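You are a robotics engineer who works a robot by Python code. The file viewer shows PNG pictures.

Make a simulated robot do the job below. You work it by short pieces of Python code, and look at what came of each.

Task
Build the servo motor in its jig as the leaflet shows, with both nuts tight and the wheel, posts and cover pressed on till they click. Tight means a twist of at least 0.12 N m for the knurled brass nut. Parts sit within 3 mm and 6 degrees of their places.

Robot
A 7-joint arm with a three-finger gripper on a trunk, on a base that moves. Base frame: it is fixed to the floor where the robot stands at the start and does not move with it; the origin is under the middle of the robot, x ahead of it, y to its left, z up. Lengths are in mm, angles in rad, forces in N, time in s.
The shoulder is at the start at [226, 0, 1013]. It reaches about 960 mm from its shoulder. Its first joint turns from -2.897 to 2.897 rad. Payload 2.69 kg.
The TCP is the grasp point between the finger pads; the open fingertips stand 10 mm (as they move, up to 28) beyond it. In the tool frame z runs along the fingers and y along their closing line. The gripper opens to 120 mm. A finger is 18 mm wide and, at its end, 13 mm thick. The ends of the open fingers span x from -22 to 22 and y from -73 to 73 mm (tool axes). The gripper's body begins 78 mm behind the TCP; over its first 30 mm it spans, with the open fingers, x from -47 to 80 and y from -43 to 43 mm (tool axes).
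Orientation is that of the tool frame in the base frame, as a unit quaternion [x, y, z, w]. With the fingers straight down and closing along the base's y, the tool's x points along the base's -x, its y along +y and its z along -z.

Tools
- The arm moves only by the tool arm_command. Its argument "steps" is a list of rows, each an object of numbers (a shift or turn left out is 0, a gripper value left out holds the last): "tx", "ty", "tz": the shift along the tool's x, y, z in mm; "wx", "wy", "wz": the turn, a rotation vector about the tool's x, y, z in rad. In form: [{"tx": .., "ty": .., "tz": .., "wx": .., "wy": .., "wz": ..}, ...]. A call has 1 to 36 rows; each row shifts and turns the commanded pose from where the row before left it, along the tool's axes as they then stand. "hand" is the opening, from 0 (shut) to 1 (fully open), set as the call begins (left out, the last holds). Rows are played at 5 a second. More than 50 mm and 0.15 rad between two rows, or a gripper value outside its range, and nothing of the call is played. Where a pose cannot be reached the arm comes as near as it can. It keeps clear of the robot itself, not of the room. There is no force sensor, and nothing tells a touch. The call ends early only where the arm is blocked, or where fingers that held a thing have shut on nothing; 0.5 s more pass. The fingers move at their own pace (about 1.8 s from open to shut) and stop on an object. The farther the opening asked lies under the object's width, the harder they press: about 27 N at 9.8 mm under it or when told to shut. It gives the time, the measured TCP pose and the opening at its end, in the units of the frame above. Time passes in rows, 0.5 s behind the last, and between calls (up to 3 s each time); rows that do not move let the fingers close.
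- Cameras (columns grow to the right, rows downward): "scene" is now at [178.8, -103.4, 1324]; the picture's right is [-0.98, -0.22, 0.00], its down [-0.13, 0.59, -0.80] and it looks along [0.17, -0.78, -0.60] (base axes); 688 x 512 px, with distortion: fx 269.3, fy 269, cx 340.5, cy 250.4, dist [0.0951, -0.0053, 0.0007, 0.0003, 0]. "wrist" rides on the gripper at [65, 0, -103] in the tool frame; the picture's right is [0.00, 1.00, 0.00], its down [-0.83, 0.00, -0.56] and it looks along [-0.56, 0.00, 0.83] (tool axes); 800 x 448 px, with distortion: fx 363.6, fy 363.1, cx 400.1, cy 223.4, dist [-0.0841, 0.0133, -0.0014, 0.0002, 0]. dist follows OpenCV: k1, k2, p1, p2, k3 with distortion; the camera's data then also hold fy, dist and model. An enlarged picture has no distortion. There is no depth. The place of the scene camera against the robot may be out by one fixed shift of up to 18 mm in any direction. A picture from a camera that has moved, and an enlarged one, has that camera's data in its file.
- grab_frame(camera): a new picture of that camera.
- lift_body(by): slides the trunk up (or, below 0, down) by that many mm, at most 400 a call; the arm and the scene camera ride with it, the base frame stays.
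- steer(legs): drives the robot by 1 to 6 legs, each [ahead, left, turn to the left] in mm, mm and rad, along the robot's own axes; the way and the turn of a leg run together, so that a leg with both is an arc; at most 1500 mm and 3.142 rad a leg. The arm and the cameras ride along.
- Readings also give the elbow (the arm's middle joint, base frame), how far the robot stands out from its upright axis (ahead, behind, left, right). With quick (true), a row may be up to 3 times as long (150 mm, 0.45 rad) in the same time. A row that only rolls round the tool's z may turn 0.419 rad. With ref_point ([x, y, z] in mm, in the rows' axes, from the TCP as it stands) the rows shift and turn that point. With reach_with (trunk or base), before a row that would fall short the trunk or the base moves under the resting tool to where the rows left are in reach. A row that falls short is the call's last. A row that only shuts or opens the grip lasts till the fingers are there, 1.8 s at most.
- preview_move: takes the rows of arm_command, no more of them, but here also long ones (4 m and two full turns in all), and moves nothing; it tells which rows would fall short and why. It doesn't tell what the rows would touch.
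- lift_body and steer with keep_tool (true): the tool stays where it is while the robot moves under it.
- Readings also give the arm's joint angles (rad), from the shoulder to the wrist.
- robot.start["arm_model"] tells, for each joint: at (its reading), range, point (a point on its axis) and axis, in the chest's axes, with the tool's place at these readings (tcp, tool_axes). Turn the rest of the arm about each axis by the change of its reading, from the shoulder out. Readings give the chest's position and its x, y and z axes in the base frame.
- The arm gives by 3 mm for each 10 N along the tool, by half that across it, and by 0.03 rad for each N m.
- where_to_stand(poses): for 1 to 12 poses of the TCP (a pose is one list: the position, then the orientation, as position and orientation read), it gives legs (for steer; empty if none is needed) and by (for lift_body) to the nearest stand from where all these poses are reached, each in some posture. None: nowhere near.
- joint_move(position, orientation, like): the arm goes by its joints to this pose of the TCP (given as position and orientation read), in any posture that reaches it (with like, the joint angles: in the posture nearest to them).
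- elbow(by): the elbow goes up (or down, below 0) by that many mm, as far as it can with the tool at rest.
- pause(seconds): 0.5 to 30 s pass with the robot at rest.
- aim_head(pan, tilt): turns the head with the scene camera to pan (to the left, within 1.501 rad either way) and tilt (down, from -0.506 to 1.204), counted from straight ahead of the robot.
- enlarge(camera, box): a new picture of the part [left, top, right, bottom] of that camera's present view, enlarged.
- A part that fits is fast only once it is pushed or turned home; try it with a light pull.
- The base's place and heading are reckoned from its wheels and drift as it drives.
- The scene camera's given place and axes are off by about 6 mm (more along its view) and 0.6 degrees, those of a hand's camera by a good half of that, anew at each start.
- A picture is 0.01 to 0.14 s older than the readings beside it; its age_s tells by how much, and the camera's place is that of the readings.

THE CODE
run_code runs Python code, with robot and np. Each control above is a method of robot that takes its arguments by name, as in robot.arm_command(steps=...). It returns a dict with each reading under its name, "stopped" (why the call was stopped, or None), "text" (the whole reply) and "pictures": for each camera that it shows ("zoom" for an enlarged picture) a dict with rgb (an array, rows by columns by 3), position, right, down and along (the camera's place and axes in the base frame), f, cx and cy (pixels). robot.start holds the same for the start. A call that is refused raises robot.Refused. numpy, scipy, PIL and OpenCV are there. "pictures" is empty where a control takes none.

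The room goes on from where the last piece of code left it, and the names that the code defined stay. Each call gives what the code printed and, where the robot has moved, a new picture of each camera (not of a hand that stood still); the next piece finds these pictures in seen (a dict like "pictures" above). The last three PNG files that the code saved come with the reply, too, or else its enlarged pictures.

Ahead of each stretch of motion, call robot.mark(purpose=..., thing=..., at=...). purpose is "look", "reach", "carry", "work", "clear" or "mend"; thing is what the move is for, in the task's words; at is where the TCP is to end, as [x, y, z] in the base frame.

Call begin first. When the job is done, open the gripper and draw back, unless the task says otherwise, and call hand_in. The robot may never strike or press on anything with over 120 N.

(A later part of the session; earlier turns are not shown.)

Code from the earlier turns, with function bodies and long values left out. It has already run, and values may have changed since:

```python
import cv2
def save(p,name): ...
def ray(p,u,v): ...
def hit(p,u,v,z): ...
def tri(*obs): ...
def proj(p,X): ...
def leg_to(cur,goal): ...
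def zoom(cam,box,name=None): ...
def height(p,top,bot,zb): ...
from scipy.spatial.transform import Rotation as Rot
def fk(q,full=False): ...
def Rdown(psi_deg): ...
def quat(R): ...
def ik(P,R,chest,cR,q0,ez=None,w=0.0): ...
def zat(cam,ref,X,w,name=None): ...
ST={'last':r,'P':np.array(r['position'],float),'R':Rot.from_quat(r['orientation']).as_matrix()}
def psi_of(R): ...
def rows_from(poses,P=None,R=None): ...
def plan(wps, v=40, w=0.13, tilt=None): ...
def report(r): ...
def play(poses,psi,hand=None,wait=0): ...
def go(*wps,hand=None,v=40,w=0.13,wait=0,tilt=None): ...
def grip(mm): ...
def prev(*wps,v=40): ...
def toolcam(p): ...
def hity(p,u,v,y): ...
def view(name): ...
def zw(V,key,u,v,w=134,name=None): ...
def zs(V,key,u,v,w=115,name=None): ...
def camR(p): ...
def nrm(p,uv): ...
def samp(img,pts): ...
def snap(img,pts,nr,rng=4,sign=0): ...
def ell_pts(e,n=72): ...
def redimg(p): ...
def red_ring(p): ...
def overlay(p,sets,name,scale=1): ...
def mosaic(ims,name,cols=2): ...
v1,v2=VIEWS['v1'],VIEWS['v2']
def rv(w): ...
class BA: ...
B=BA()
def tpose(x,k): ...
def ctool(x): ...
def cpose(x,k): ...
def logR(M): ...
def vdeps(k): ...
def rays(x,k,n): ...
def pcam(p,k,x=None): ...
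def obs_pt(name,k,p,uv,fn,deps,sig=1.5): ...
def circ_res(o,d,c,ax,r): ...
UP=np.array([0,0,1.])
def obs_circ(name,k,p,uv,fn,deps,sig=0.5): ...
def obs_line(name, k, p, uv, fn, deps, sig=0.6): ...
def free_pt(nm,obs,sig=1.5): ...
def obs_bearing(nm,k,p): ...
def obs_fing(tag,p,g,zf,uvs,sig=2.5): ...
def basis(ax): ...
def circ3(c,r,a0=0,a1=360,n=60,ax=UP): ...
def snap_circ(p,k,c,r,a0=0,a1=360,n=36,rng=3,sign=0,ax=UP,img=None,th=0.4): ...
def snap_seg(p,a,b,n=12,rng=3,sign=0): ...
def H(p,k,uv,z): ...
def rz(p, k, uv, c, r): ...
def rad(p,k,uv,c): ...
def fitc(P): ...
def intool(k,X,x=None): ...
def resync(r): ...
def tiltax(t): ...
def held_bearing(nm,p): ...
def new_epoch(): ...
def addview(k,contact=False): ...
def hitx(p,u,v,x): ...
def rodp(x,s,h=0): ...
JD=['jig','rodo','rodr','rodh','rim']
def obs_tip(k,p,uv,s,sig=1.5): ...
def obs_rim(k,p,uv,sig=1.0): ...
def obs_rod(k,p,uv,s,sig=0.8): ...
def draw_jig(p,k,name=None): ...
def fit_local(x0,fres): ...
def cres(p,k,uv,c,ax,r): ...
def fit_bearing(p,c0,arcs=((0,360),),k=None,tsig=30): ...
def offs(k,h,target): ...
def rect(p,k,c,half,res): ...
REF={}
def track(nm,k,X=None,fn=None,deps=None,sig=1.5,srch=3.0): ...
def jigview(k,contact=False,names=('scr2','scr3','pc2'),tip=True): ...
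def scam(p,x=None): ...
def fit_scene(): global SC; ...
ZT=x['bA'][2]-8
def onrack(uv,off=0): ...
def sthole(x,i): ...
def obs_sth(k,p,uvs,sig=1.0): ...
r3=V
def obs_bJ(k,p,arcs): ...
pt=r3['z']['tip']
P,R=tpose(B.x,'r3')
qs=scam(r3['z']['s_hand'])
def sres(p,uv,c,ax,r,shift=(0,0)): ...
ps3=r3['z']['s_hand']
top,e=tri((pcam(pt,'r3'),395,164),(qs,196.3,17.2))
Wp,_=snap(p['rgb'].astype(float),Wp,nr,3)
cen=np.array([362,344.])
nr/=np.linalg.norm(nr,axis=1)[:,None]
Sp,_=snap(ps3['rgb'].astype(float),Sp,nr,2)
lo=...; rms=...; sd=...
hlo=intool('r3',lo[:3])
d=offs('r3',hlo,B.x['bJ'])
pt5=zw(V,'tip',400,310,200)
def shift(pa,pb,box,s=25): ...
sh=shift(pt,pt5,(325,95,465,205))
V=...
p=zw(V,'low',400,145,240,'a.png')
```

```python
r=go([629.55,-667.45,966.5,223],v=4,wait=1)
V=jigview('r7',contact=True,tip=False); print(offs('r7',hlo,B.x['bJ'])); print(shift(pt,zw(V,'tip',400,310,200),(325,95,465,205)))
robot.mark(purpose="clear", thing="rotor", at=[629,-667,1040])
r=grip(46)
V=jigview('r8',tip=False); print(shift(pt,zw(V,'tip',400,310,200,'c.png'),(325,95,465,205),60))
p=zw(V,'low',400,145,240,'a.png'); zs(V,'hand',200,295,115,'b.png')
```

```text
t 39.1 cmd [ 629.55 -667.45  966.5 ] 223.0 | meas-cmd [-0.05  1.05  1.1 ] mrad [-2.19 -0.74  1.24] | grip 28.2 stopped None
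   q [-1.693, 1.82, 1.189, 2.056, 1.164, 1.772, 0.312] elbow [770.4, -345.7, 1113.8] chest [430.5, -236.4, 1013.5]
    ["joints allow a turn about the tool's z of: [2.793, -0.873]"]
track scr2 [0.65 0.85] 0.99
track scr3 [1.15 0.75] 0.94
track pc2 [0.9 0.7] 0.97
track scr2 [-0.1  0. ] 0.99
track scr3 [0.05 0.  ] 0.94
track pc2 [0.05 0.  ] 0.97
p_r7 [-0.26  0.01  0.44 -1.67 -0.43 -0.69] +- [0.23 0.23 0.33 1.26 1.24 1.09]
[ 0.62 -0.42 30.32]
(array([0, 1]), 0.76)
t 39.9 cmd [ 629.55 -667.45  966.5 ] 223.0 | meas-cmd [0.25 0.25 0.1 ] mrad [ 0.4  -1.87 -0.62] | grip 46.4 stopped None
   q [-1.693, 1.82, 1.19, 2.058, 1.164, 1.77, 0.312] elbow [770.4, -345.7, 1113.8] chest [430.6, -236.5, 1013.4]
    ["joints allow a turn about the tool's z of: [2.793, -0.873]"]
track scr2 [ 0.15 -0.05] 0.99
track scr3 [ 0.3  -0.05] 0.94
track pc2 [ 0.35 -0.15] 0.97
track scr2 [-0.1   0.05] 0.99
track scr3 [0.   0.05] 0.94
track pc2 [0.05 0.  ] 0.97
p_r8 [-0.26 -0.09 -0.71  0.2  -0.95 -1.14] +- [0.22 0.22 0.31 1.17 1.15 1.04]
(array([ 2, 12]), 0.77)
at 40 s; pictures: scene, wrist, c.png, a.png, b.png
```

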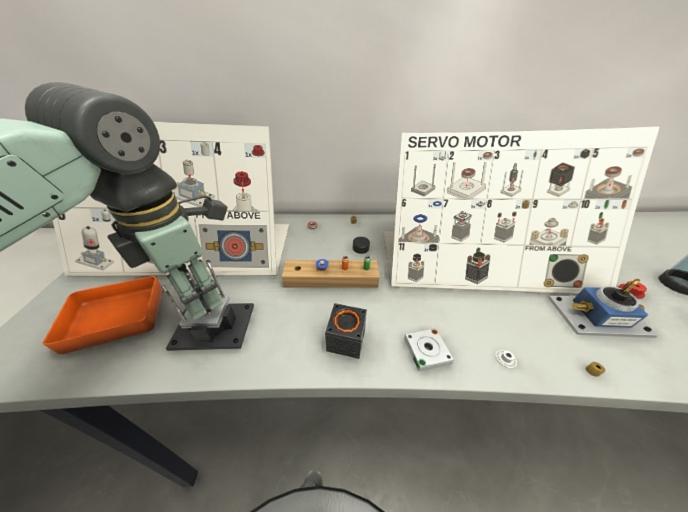

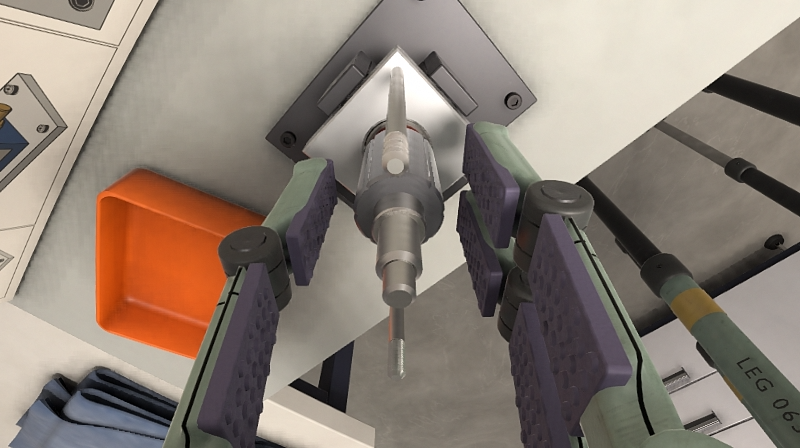

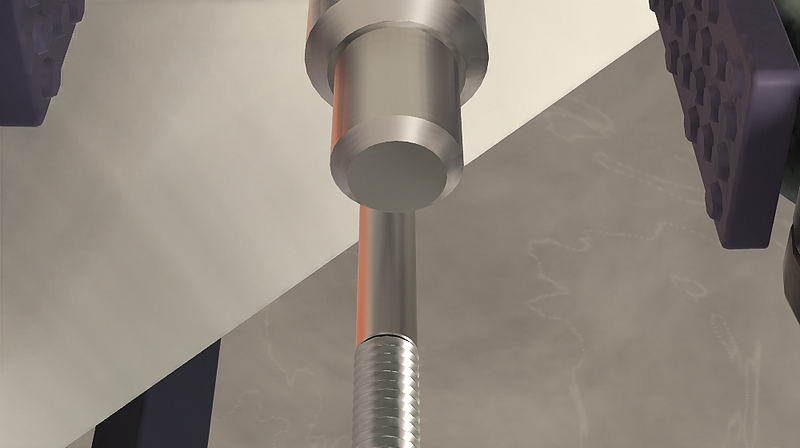

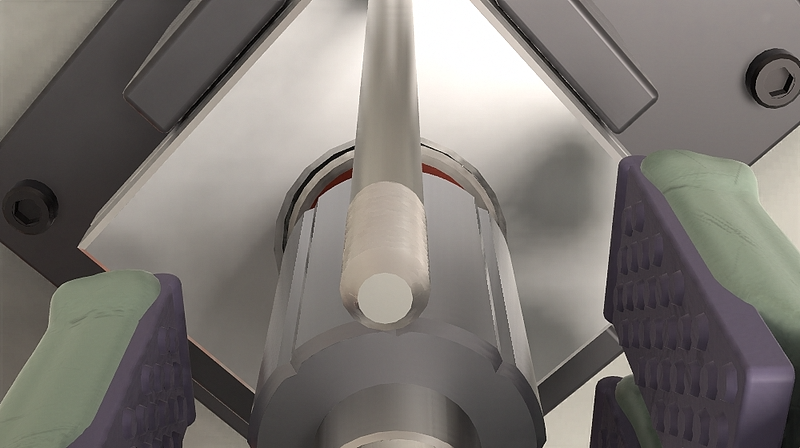

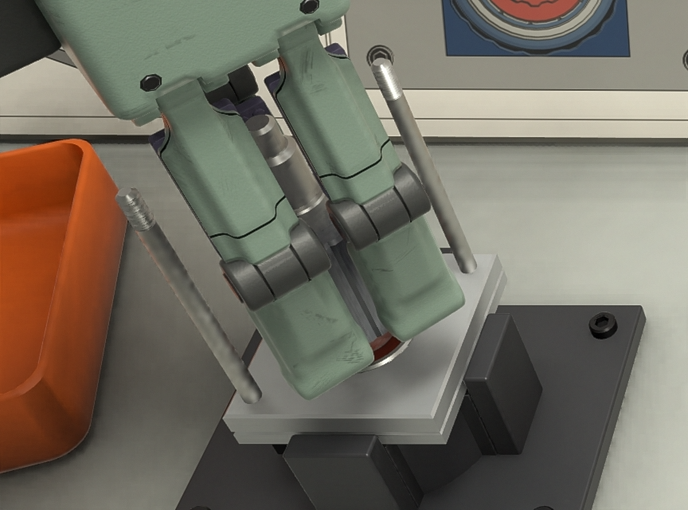

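```python
st=B.x['st'].copy(); print(st)
robot.mark(purpose="reach", thing="stator", at=[float(st[0]),float(st[1]),917.5])
ps_=180+st[3]
r=go([629.5,-667.5,1010,223],[622,-666,1040,220],[500,-645,1030,190],[st[0]+3,st[1],990,ps_+2],[st[0],st[1],968,ps_],hand=84/120,v=35,wait=1)
V=view('s1'); s1v=V; addview('s1'); B.solve(['p_s1'])
p=zw(V,'stator',400,165,330); zw(V,'jig',330,390,200)
overlay(p,[proj(pcam(p,'s1'),[sthole(B.x,i) for i in range(4)])],'a.png'); zs(V,'jig',197,285,115,'b.png')
```

```text
[ 389.56 -629.53  922.01  -15.46]
t 42.7 cmd [ 389.56 -629.53  968.  ] 164.54 | meas-cmd [ 0.24  1.03 -3.  ] mrad [ 1.55  1.22 -4.92] | grip 84.4 stopped None
   q [-1.216, 1.88, 1.068, 2.33, 1.0, 1.689, 0.562] elbow [725.2, -502.1, 1137.6] chest [431.8, -238.0, 1011.2]
    ["joints allow a turn about the tool's z of: [2.618, -0.698]"]
at 43 s; pictures: scene, wrist, a.png, b.png
```

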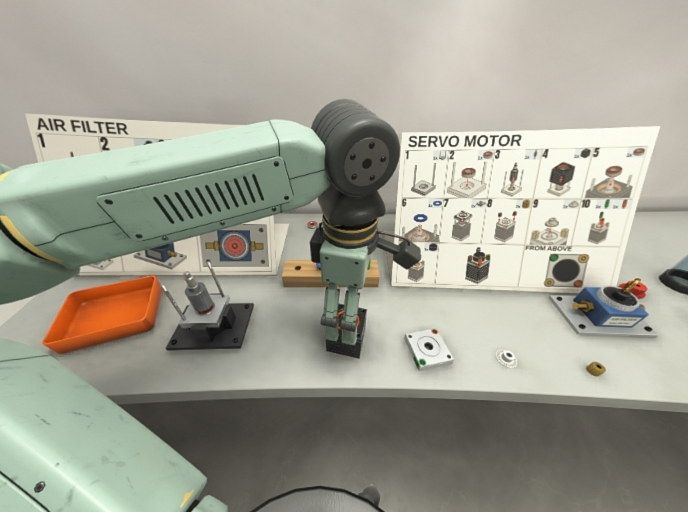

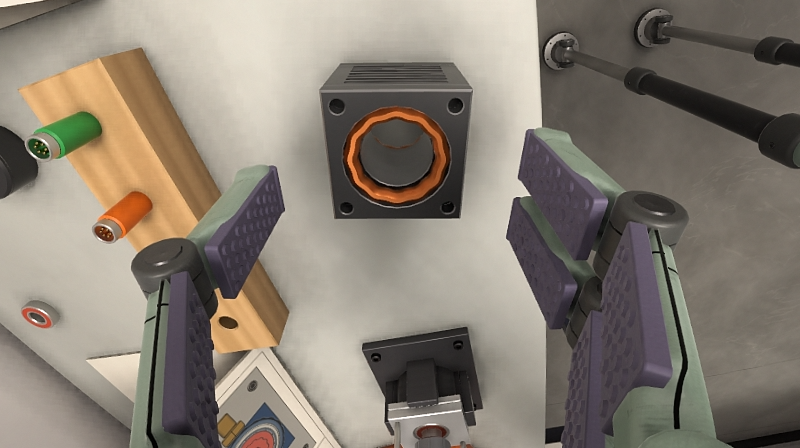

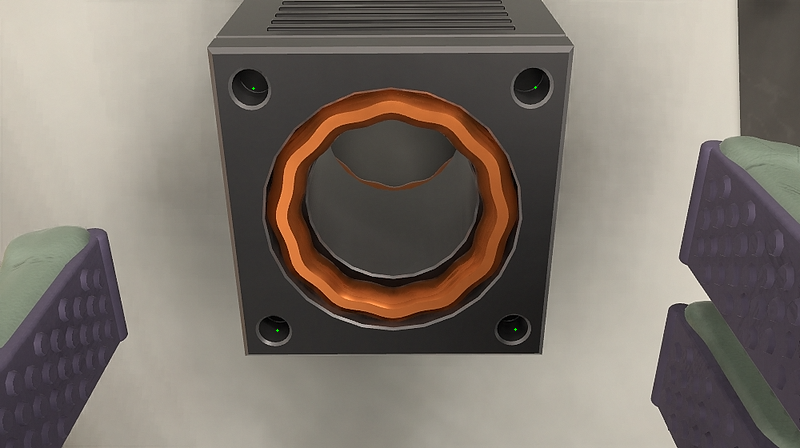

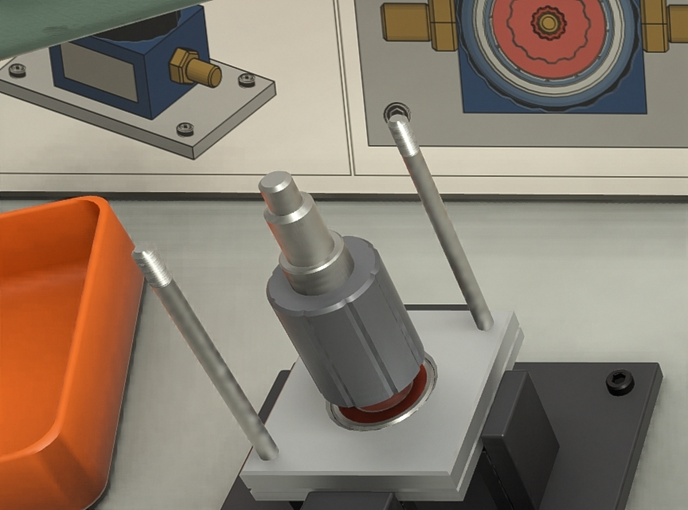

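```python
zw(V,'green',62,137,134); zw(V,'orange',122,217,134); zw(V,'bB',67,320,134); zw(V,'jig',420,385,220); zw(V,'stlow',396,90,180); zw(V,'leaf',150,365,300)
zs(V,'cover',350,232,115)
p=s1v['z']['stator']
obs_sth('s1',p,[(512.5,330),(533,88),(251,89),(274,331)],0.8)
B.solve(['p_s1'])
mosaic([draw_jig(s1v['z']['jig'],'s1'),s1v['z']['stlow'],s1v['z']['green'],s1v['z']['orange'],s1v['z']['bB'],s1v['z']['leaf']],'a.png')
```

```text
at 43 s; pictures: a.png
```

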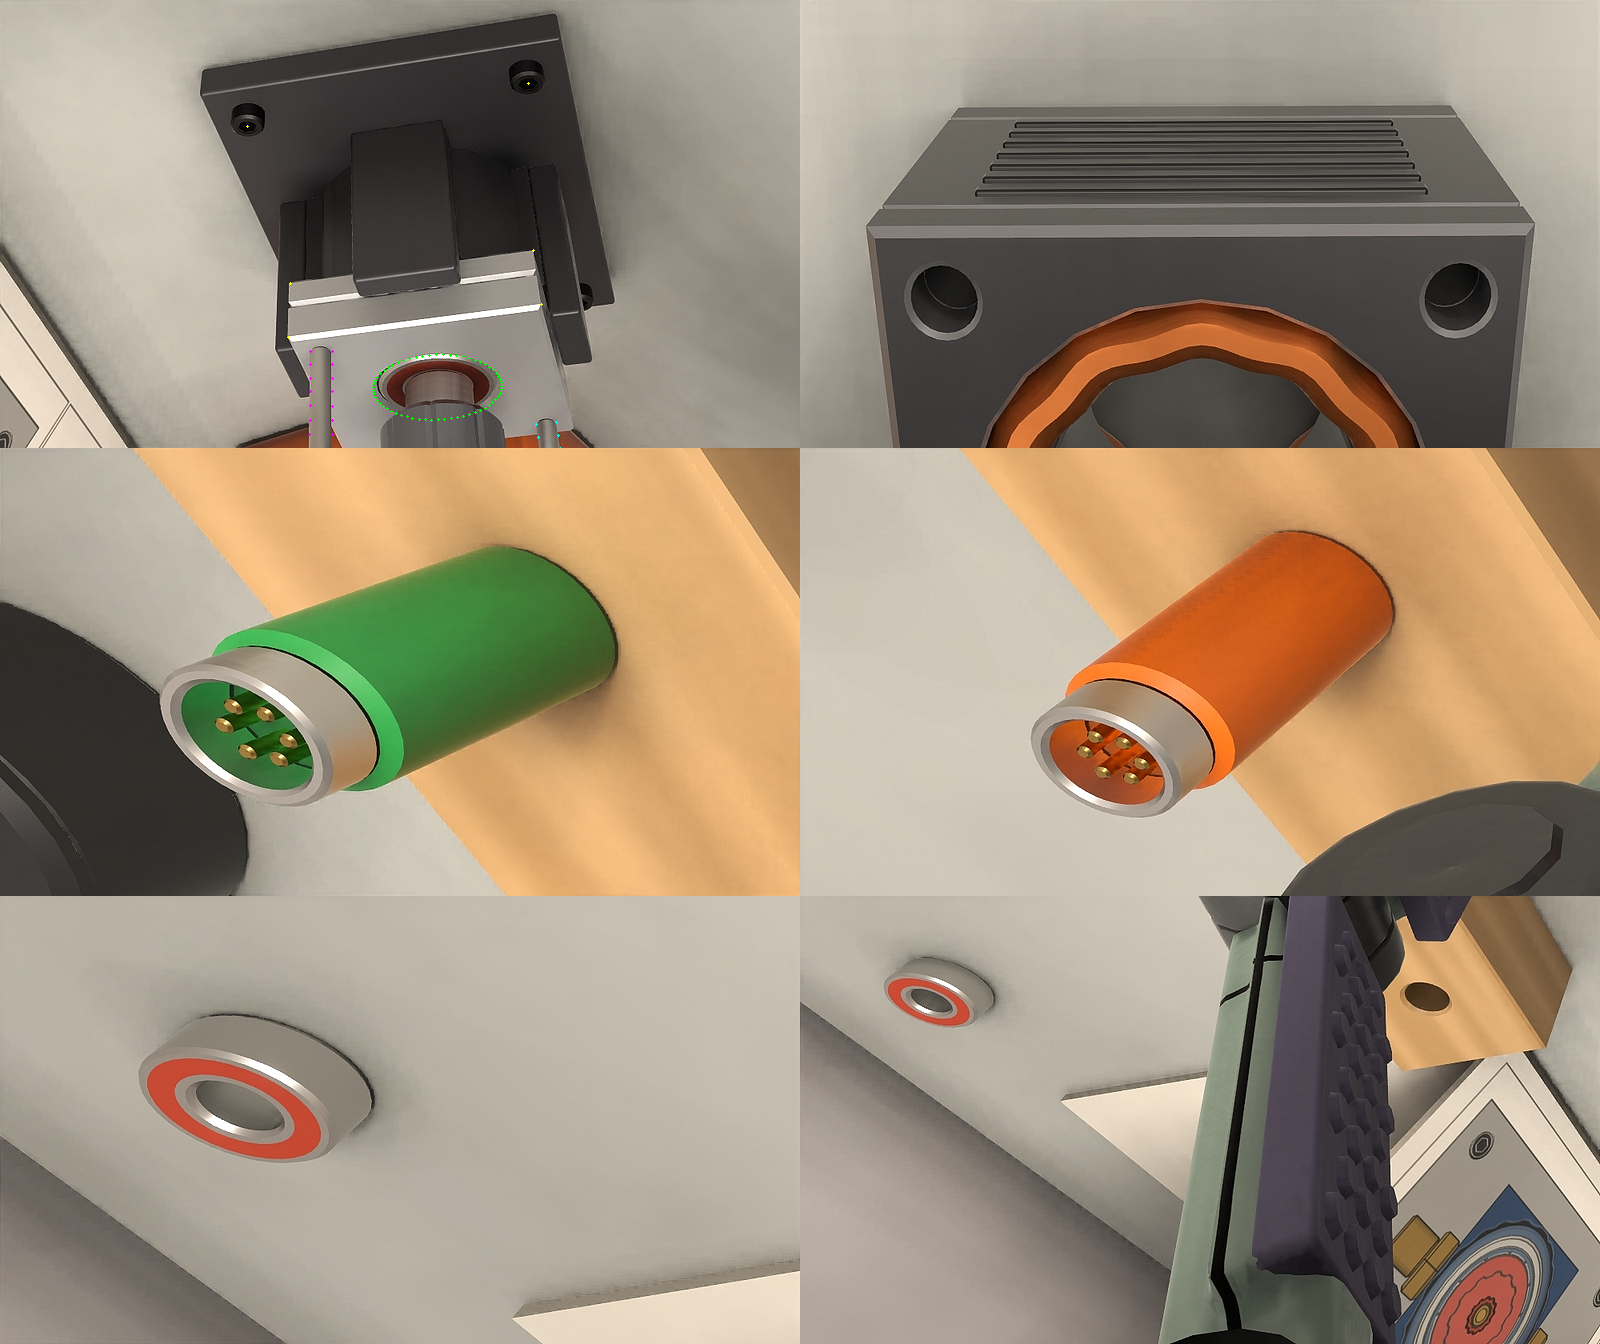

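```python
p=s1v['z']['jig']
for nm,uv in dict(scr1=(247,126.5),scr2=(528,83.5),pc1=(290,283.5),pc2=(288.5,337),pc3=(533.5,250),pc4=(541,304)).items(): free_pt(nm,[('s1',p,uv)],1.5)
free_pt('orange',[('v1',v1['z']['orange'],(336,252)),('s1',s1v['z']['orange'],(306,313))],2)
B.par('sthw',[29.3]); B.par('sthh',[60],[2]); 
def stcorner(x,i,dz):
    a=np.radians(45+90*i+x['st'][3]); return x['st'][:3]+x['sthw'][0]*np.sqrt(2)*np.array([np.cos(a),np.sin(a),0])+[0,0,dz]
p=s1v['z']['stlow']
obs_pt('stc@s1','s1',p,[(66.5,224.5),(734.5,222.5),(160.5,107.5),(650.5,105.5)],lambda x:[stcorner(x,2,-0.8),stcorner(x,1,-0.8),stcorner(x,2,-x['sthh'][0]+0.8),stcorner(x,1,-x['sthh'][0]+0.8)],['st','sthw','sthh'],1.0)
for i in (1,2):
    q=snap_circ(p,'s1',sthole(B.x,i),3.5,rng=3); obs_circ(f'sthc{i}@s1','s1',p,q,lambda x,i=i:(sthole(x,i),UP,x['sthr'][0]),['st','rodo','sthr'],1.0)
B.par('bB',H(s1v['z']['bB'],'s1',(235,211),ZT+8)); obs_bearing('bB','s1',s1v['z']['bB']); B.add('bBz',['bA','bB'],lambda x:[(x['bA'][2]-x['bB'][2])/0.3])
B.solve(); B.show('cam','fs','st','sthw','sthh','sthr','orange','bB','bA','p_s1',*JD); B.res('@s1')
print('hole inner',rad(p,'s1',(112,297),sthole(B.x,2)),rad(p,'s1',(178,297),sthole(B.x,2)),'bore',rad(s1v['z']['stator'],'s1',(307,205),B.x['st']),rad(s1v['z']['stator'],'s1',(478,205),B.x['st']))
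print('table back edge',H(s1v['z']['leaf'],'s1',(0,131),ZT),H(s1v['z']['leaf'],'s1',(365,375),ZT),'foot',H(s1v['z']['leaf'],'s1',(261,203),ZT+3))
d=offs('s1',[0,0,0],[*B.x['st'][:2],917.5]); print(d)
ps_=180+B.x['st'][3]+0.1
r=go([*(ST['P']+d*[1,1,0.4]),ps_],[*(ST['P']+d),ps_],v=22)
r=grip(47)
V=view('s2'); s2v=V; addview('s2'); B.solve(['p_s2']); zw(V,'stator',400,225,560,'a.png'); zs(V,'hand',347,330,115,'b.png')
```

```text
cam [ 0.3  -0.94  7.8   5.69  3.12  1.91] +- [0.18 0.28 0.19 0.84 0.99 1.19]
fs [-0.07] +- [1.42]
st [ 389.5  -629.67  922.11  -15.45] +- [0.36 0.31 0.33 0.1 ]
sthw [29.09] +- [0.07]
sthh [60.85] +- [0.45]
sthr [3.35] +- [0.02]
orange [ 383.87 -774.19  927.12] +- [0.52 0.75 0.79]
bB [ 462.67 -971.18  870.  ] +- [0.68 0.89 0.47]
bA [ 506.94 -638.86  870.05] +- [0.33 0.26 0.38]
p_s1 [-0.    0.59 -2.18  0.77  1.   -3.84] +- [0.29 0.32 0.28 0.91 0.96 0.87]
jig [ 628.4  -668.78  915.83   -2.21] +- [0.32 0.29 0.35 0.1 ]
rodo [32.23] +- [0.06]
rodr [2.43] +- [0.02]
rodh [86.1] +- [0.18]
rim [15.22] +- [0.05]
{'sth0@s1': 0.38, 'sth1@s1': 0.7, 'sth2@s1': 0.88, 'sth3@s1': 0.08, 'scr1@s1': 0.21, 'scr2@s1': 0.25, 'pc1@s1': 0.1, 'pc2@s1': 0.45, 'pc3@s1': 0.07, 'pc4@s1': 0.03, 'orange@s1': 0.48, 'stc@s1': 1.09, 'sthc1@s1': 0.53, 'sthc2@s1': 0.66, 'bB0@s1': 0.07, 'bB1@s1': 0.07}
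hole inner -2.55 2.43 bore -15.07 15.19
table back edge [  466.2  -1044.03   861.78] [  656.4  -1040.86   861.78] foot [ 525.34 -978.7   864.78]
[ -0.07  -0.73 -48.32]
t 43.9 cmd [ 389.5  -630.26  919.68] 164.65 | meas-cmd [ 1.9   0.66 -1.48] mrad [ 1.54  1.22 -6.89] | grip 84.4 stopped None
   q [-1.218, 1.829, 1.183, 2.4, 1.114, 1.625, 0.546] elbow [727.2, -505.5, 1117.5] chest [431.7, -238.0, 1011.1]
    ["joints allow a turn about the tool's z of: [2.618, -1.047]"]
t 44.9 cmd [ 389.5  -630.26  919.68] 164.65 | meas-cmd [ 1.9   1.06 -1.38] mrad [ 1.54  1.22 -6.89] | grip 57.8 stopped None
   q [-1.218, 1.829, 1.183, 2.4, 1.114, 1.625, 0.546] elbow [727.2, -505.5, 1117.5] chest [431.7, -237.9, 1011.2]
    ["joints allow a turn about the tool's z of: [2.618, -1.047]"]
at 45 s; pictures: scene, wrist, a.png, b.png
```

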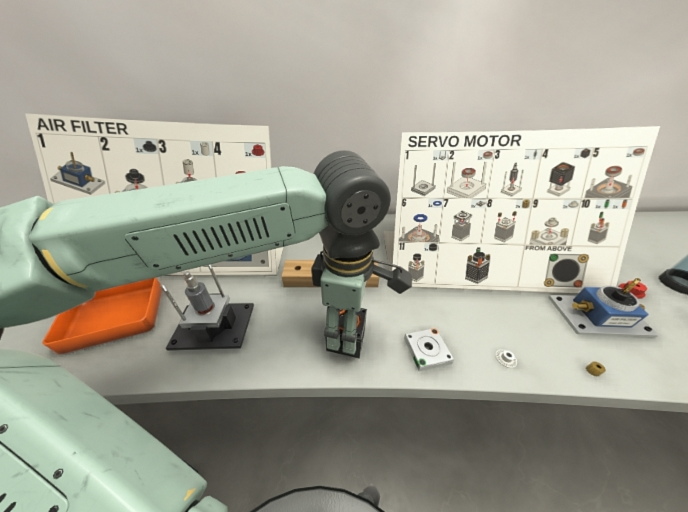

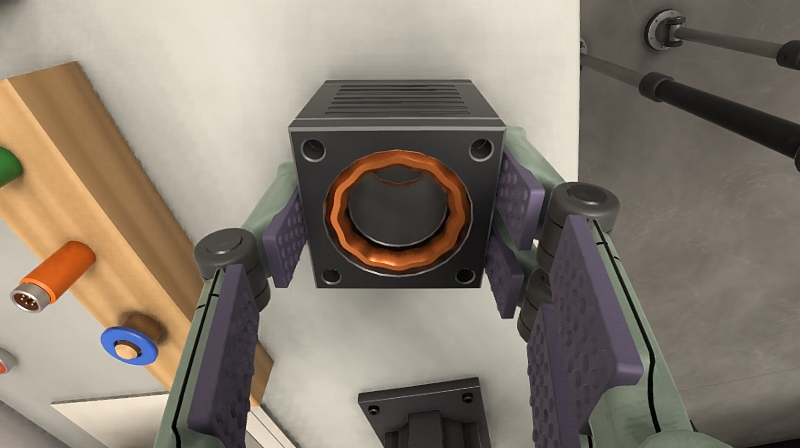

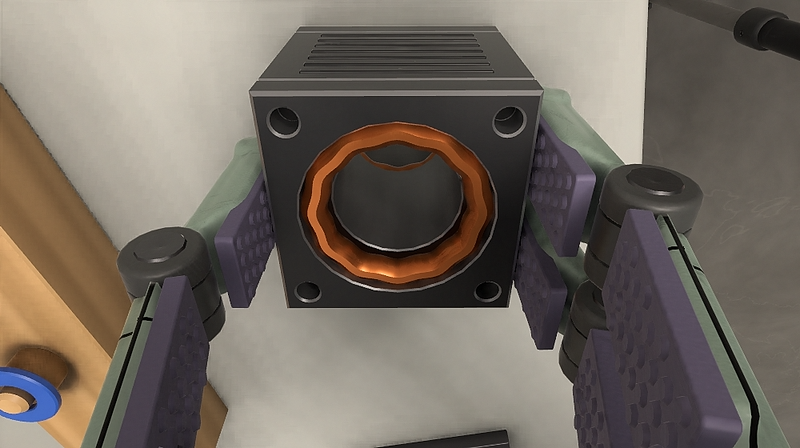

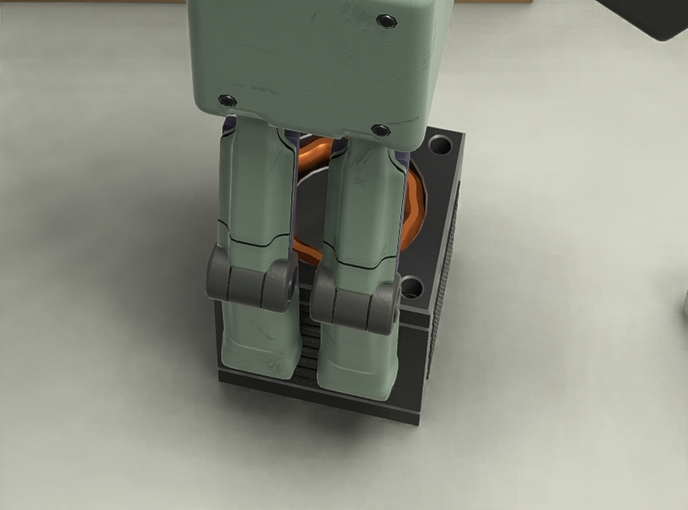

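```python
J=B.x['jig'][:3].copy(); pj=180+B.x['jig'][3]+0.2
robot.mark(purpose="carry", thing="stator", at=[float(J[0]),float(J[1]),971.5])
P=ST['P']; W_=[[P[0]+1,P[1],970,166],[450,-640,1060,170],[550,-657,1088,175],[J[0]-8,J[1]+2,1086,pj],[J[0]-1,J[1]+0.7,1074,pj]]
prev(*W_,v=28)
r=go(*W_,v=28,wait=2)
V=view('s3'); s3v=V; addview('s3'); B.solve(['p_s3']); zw(V,'stator',400,185,420,'a.png'); p=zw(V,'low',400,90,260); draw_jig(p,'s3','b.png'); zs(V,'hand',185,262,130,'c.png')
```

```text
14 every row is in reach
t 48.3 cmd [ 627.4  -668.08 1074.  ] 177.99 | meas-cmd [ 1.5  -0.72 -0.9 ] mrad [-2.96 -0.9  -0.94] | grip 57.8 stopped None
   q [-1.639, 1.946, 1.025, 1.854, 1.025, 1.937, 1.129] elbow [752.7, -362.2, 1161.2] chest [431.7, -238.3, 1011.2]
    ["joints allow a turn about the tool's z of: [1.92, 0.0]"]
at 48 s; pictures: scene, wrist, a.png, b.png, c.png
```

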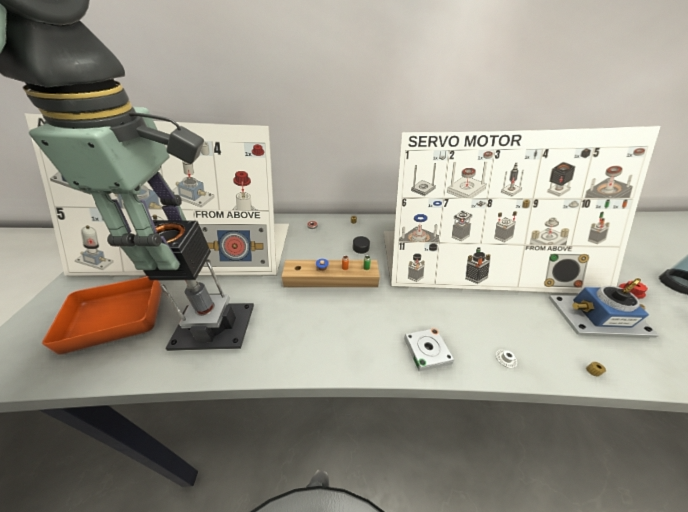

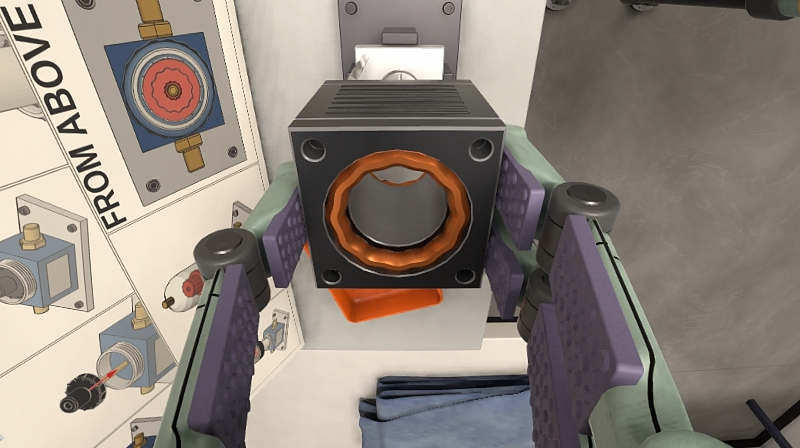

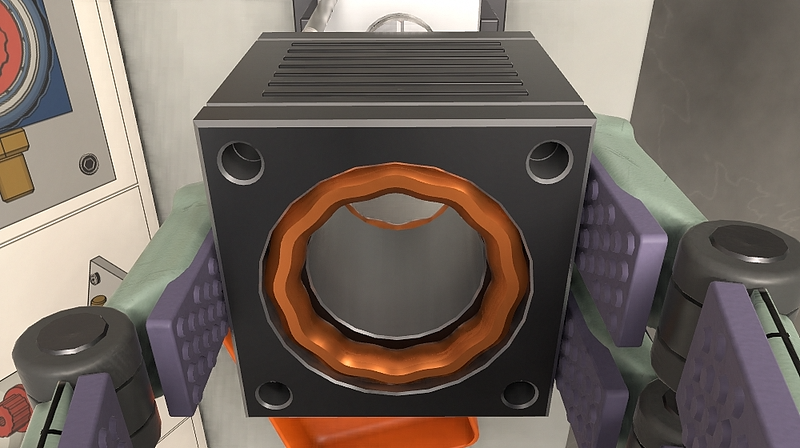

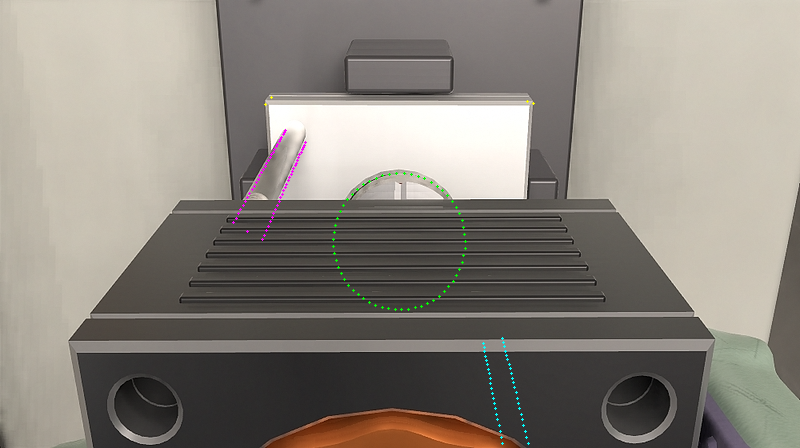

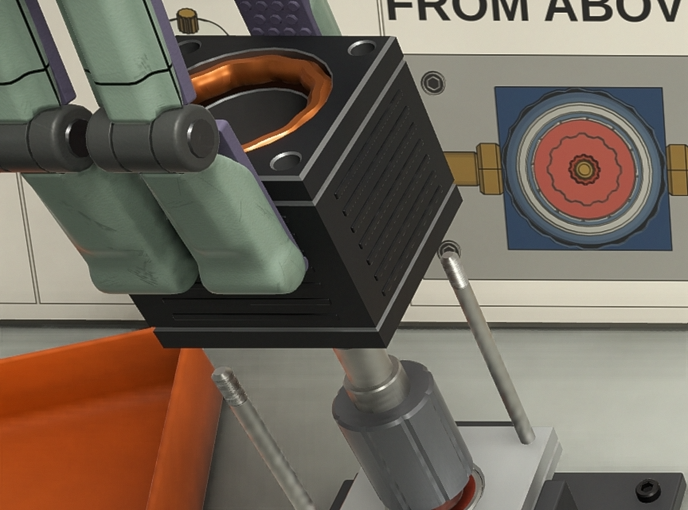

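```python
pz=zw(V,'jigz',400,38,134)
def st_local(i,dz,corner):
    a=np.radians(45+90*i); r_=B.x['sthw'][0]*np.sqrt(2) if corner else B.x['rodo'][0]; return np.array([r_*np.cos(a),r_*np.sin(a),dz])
FL=np.diag([-1,1,-1.])
def st_tool(h,L): return h[:3]+np.atleast_2d(L)@(rv(h[3:])@FL).T
p=V['z']['low']; p2=V['z']['stator']; HH=60.3
O=[(p,(69,340),st_local(2,-.8,1)),(p,(715,337.5),st_local(1,-.8,1)),(p,(180,200),st_local(2,-HH+.8,1)),(p,(609,198.5),st_local(1,-HH+.8,1)),(p,(145,408),st_local(2,0,0)),(p,(639,405.5),st_local(1,0,0)),(p2,(274,394.5),st_local(3,0,0)),(p2,(520.5,394),st_local(0,0,0))]
hs,sd,rms=fit_local([1,0,-4,0,0,0],lambda h:np.concatenate([proj(pcam(pp,None),st_tool(h,L))-uv for pp,uv,L in O])); print(hs,sd,rms)
mosaic([draw_jig(pz,'s3')],'a.png',1)
```

```text
[ 1.18 -0.03 -3.28 -3.24 -5.34 -3.98] [0.09 0.06 0.17 2.8  1.95 1.99] 0.698069226091708
at 48 s; pictures: a.png
```

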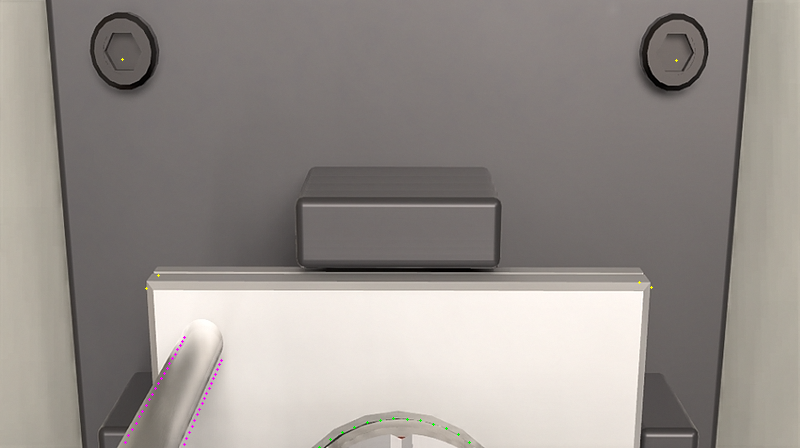

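```python
for nm,uv in dict(scr1=(122.5,51),scr2=(676.5,51.5),pc1=(157.5,267.5),pc2=(146.5,281),pc3=(640.5,268),pc4=(650.5,281.5)).items(): free_pt(nm,[('s3',pz,uv)],1.5)
obs_rod('s3',pz,np.r_[snap_seg(pz,(178,345),(158,382),6),snap_seg(pz,(140,410),(121,442),6),snap_seg(pz,(220,357),(182,440),8)],-1)
B.solve(); B.show('p_s3','jig','cam'); B.res('@s3')
def st_report(k,h):
    P,R=tpose(B.x,k); W=lambda L:P+st_tool(h,L)@R.T
    e=[W(st_local(i,-HH,0))[0]-rodp(B.x,s,B.x['rodh'][0]) for i,s in ((0,1),(2,-1))]
    Rs=R@rv(h[3:])@FL; print('hole-rod',e,'tilt/yaw mrad',logR(Rs@Rot.from_euler('z',B.x['jig'][3],degrees=True).as_matrix().T)); return e,W
e,W=st_report('s3',hs)
ps=V['z']['s_hand']; qs=scam(ps)
overlay(ps,[proj(qs,W([st_local(i,dz,1) for i in range(4) for dz in (-.8,-HH+.8)])),proj(qs,W([st_local(i,0,0) for i in range(4)])),proj(qs,[rodp(B.x,s,B.x['rodh'][0]) for s in (-1,1)]+[B.x['scr1']])],'a.png',2)
```

```text
p_s3 [ 1.18 -0.78 -1.28 -2.07 -2.55 -1.49] +- [0.28 0.29 0.4  1.06 1.09 1.19]
jig [ 628.45 -668.73  915.86   -2.2 ] +- [0.29 0.26 0.34 0.1 ]
cam [ 0.31 -0.96  7.79  5.29  3.19  1.85] +- [0.17 0.26 0.17 0.8  0.95 1.14]
{'scr1@s3': 0.33, 'scr2@s3': 0.44, 'pc1@s3': 0.26, 'pc2@s3': 0.47, 'pc3@s3': 0.33, 'pc4@s3': 0.51, 'rod-1@s3': 0.11}
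hole-rod [array([-0.88, -0.09, 13.84]), array([-0.62, -0.36, 13.69])] tilt/yaw mrad [-2.03 -4.99  5.88]
at 48 s; pictures: a.png
```

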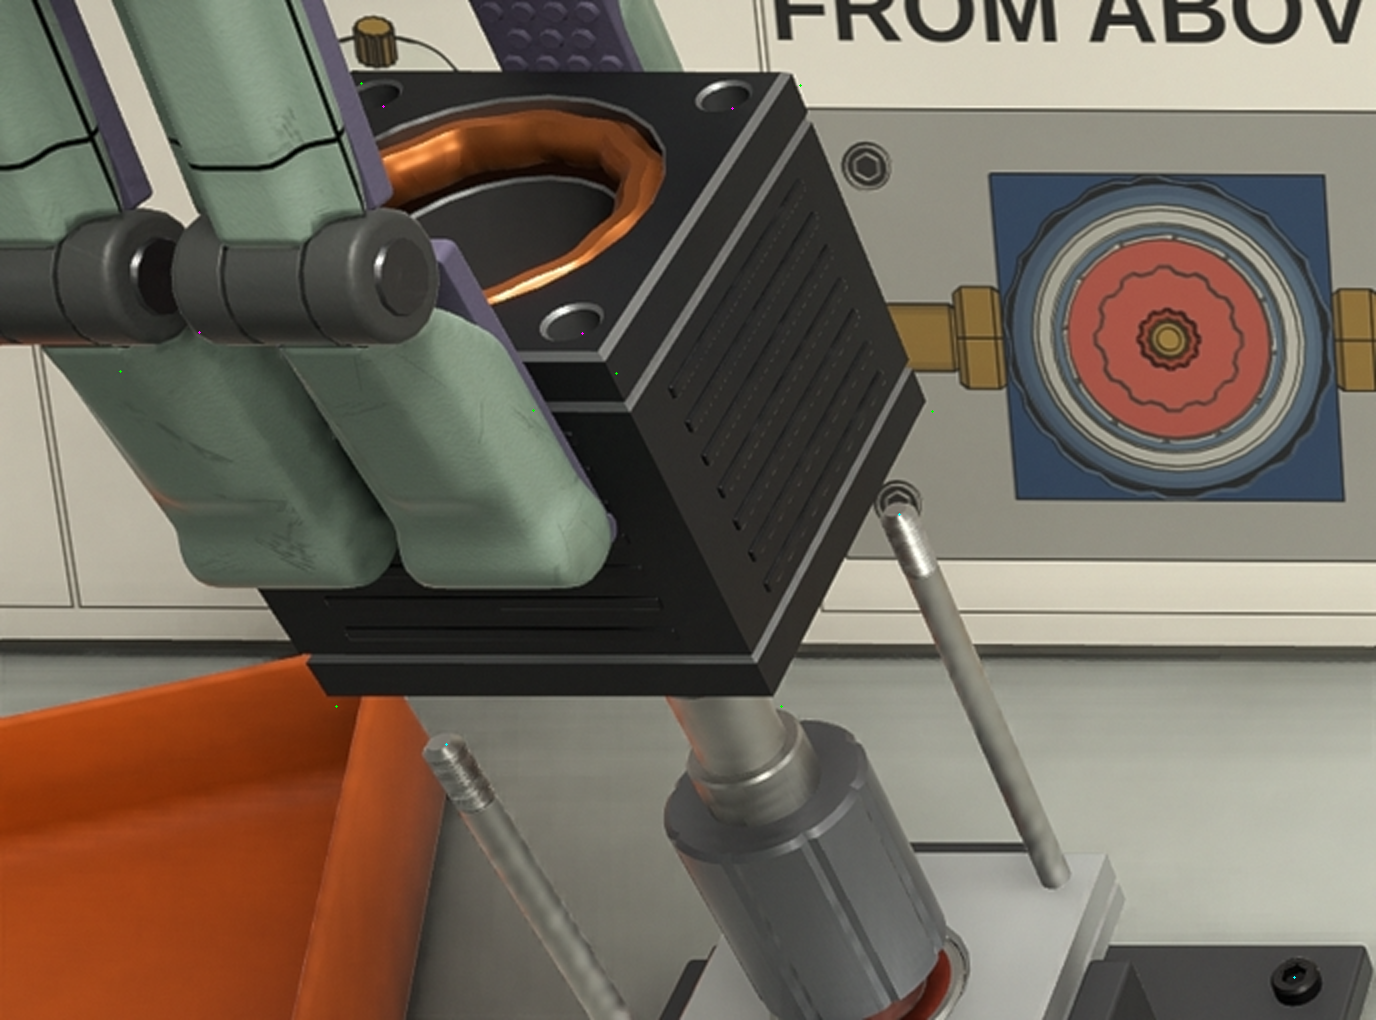

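```python
psb=zs(V,'hand2',185,262,130); pzb=zw(V,'jigz2',400,38,134); psc=zs(V,'hand3',190,260,115)
print(shift(ps,psb,(330,290,470,360)),shift(ps,psb,(200,355,260,420)),shift(pz,pzb,(80,5,170,100)),shift(pz,pzb,(600,250,700,330)))
print({k:v for k,v in ps.items() if k in('f','cx','cy','age_s')},{k:v for k,v in psc.items() if k in('f','cx','cy','age_s')},{k:v for k,v in pz.items() if k in('f','cx','cy','age_s')})
qs=scam(psc)
overlay(psc,[proj(qs,W([st_local(i,dz,1) for i in range(4) for dz in (-.8,-HH+.8)])),proj(qs,W([st_local(i,0,0) for i in range(4)])),proj(qs,[rodp(B.x,s,B.x['rodh'][0]) for s in (-1,1)]+[B.x['scr1']])],'a.png',2)
SOs=[((301.5,181),st_local(1,-.8,1)),((396,37.5),st_local(2,-.8,1)),((386,347.5),st_local(1,-HH+.8,1)),((462,200.5),st_local(2,-HH+.8,1)),((164,347.5),st_local(0,-HH+.8,1)),((286,161),st_local(1,0,0)),((361.5,48),st_local(2,0,0))]
print(fit_local([0,0,0],lambda t:np.concatenate([proj(scam(ps),W(L)+t)-uv for uv,L in SOs])))
# same check at the pick
ps2=s2v['z']['s_hand']; P_,R_=tpose(B.x,'s2'); W2=lambda L:P_+st_tool(hs,L)@R_.T
overlay(ps2,[proj(scam(ps2),W2([st_local(i,dz,1) for i in range(4) for dz in (-.8,-HH+.8)])),proj(scam(ps2),W2([st_local(i,0,0) for i in range(4)]))],'b.png',1.5)
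```

```text
(array([0, 0]), 1.0) (array([0, 0]), 1.0) (array([0, 0]), 1.0) (array([0, 0]), 1.0)
{'f': 1447.6, 'cx': 1145.6, 'cy': 193.6, 'age_s': 0.031} {'f': 1616.1, 'cx': 1213.7, 'cy': 198.2, 'age_s': 0.031} {'f': 1994.0, 'cx': 400.9, 'cy': 1267.1, 'age_s': 0.02}
(array([ 1.04, -0.85,  1.08]), array([0.58, 0.85, 0.73]), 0.4845390926840275)
at 48 s; pictures: a.png, b.png
```

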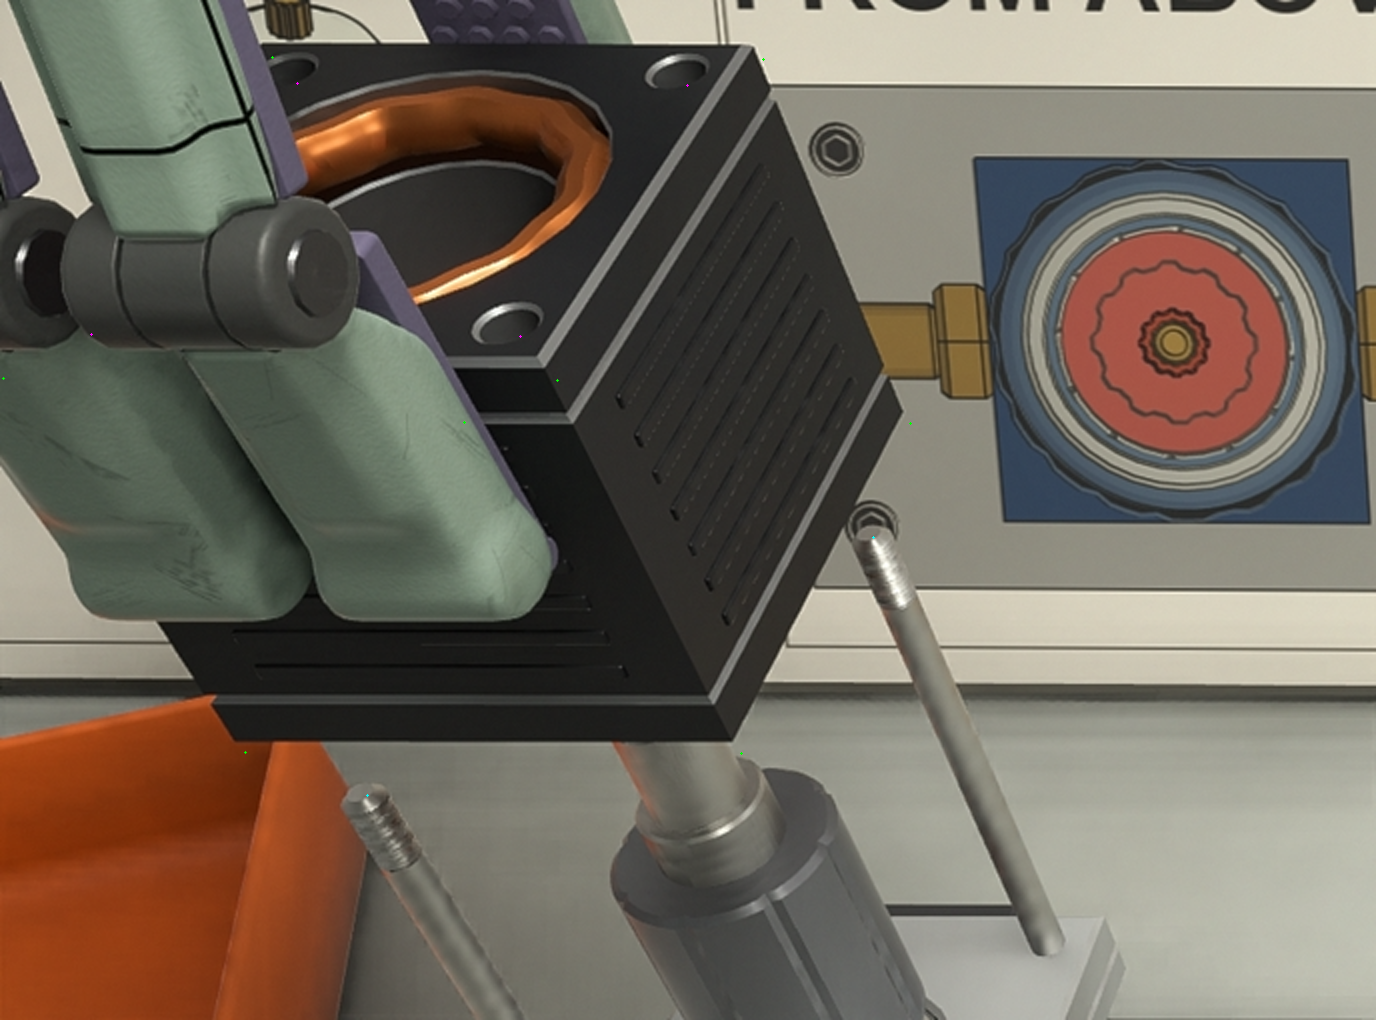

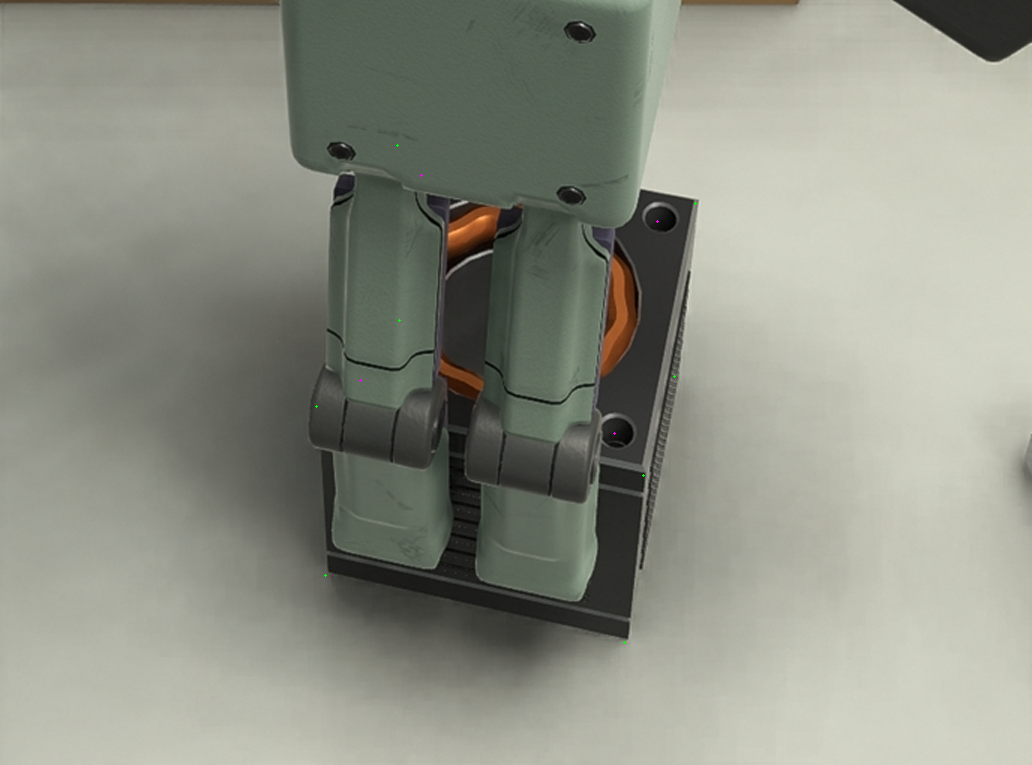

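```python
TILT=np.array([-0.002,0.0065,0]); pj=177.7
REF178={'scr1':('s3',pz,4.5),'scr2':('s3',pz,4.5),'pc2':('s3',pz,2.0),'pc4':('s3',pz,2.0)}; REF223=dict(REF); REF.update(REF178)
r=go([628.7,-668.0,1062,pj],[628.7,-668.0,1052,pj],v=5,wait=1)
V=jigview('s4',names=('scr1','scr2','pc2','pc4'),tip=False)
p=zw(V,'low',400,90,260,'a.png'); print(shift(s3v['z']['low'],p,(95,330,200,445)),shift(s3v['z']['low'],p,(480,205,640,260)))
ps=zs(V,'hand',185,262,130); e,W=st_report('s4',hs); qs=scam(ps)
overlay(ps,[proj(qs,W([st_local(i,dz,1) for i in range(4) for dz in (-.8,-HH+.8)])),proj(qs,W([st_local(i,0,0) for i in range(4)]))],'b.png',1.5)
```

```text
t 49.8 cmd [ 628.7 -668.  1052. ] 177.7 | meas-cmd [ 0.3 -1.2 -1.8] mrad [ 0.03 -4.46 -1.85] | grip 57.8 stopped None
   q [-1.648, 1.909, 1.051, 1.901, 1.052, 1.909, 1.124] elbow [759.3, -358.1, 1149.1] chest [431.8, -238.4, 1011.2]
    ["joints allow a turn about the tool's z of: [1.92, -0.175]"]
track scr1 [ 0.   -0.75] 0.99
track scr2 [-0.05 -0.5 ] 0.99
track pc2 [-0.25 -0.5 ] 0.99
track pc4 [-0.1  -0.35] 0.99
track scr1 [ 0.1 -0.2] 0.99
track scr2 [0.05 0.  ] 0.99
track pc2 [-0.15  0.  ] 0.99
track pc4 [0.   0.15] 0.99
p_s4 [ 0.45 -0.5  -1.86  1.26 -4.25 -1.17] +- [0.26 0.28 0.4  1.15 1.14 1.18]
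(array([0, 0]), 1.0) (array([0, 0]), 1.0)
hole-rod [array([-0.23,  0.5 , -8.69]), array([-0.17,  0.43, -8.94])] tilt/yaw mrad [ 2.29 -3.22  1.39]
at 50 s; pictures: scene, wrist, a.png, b.png
```

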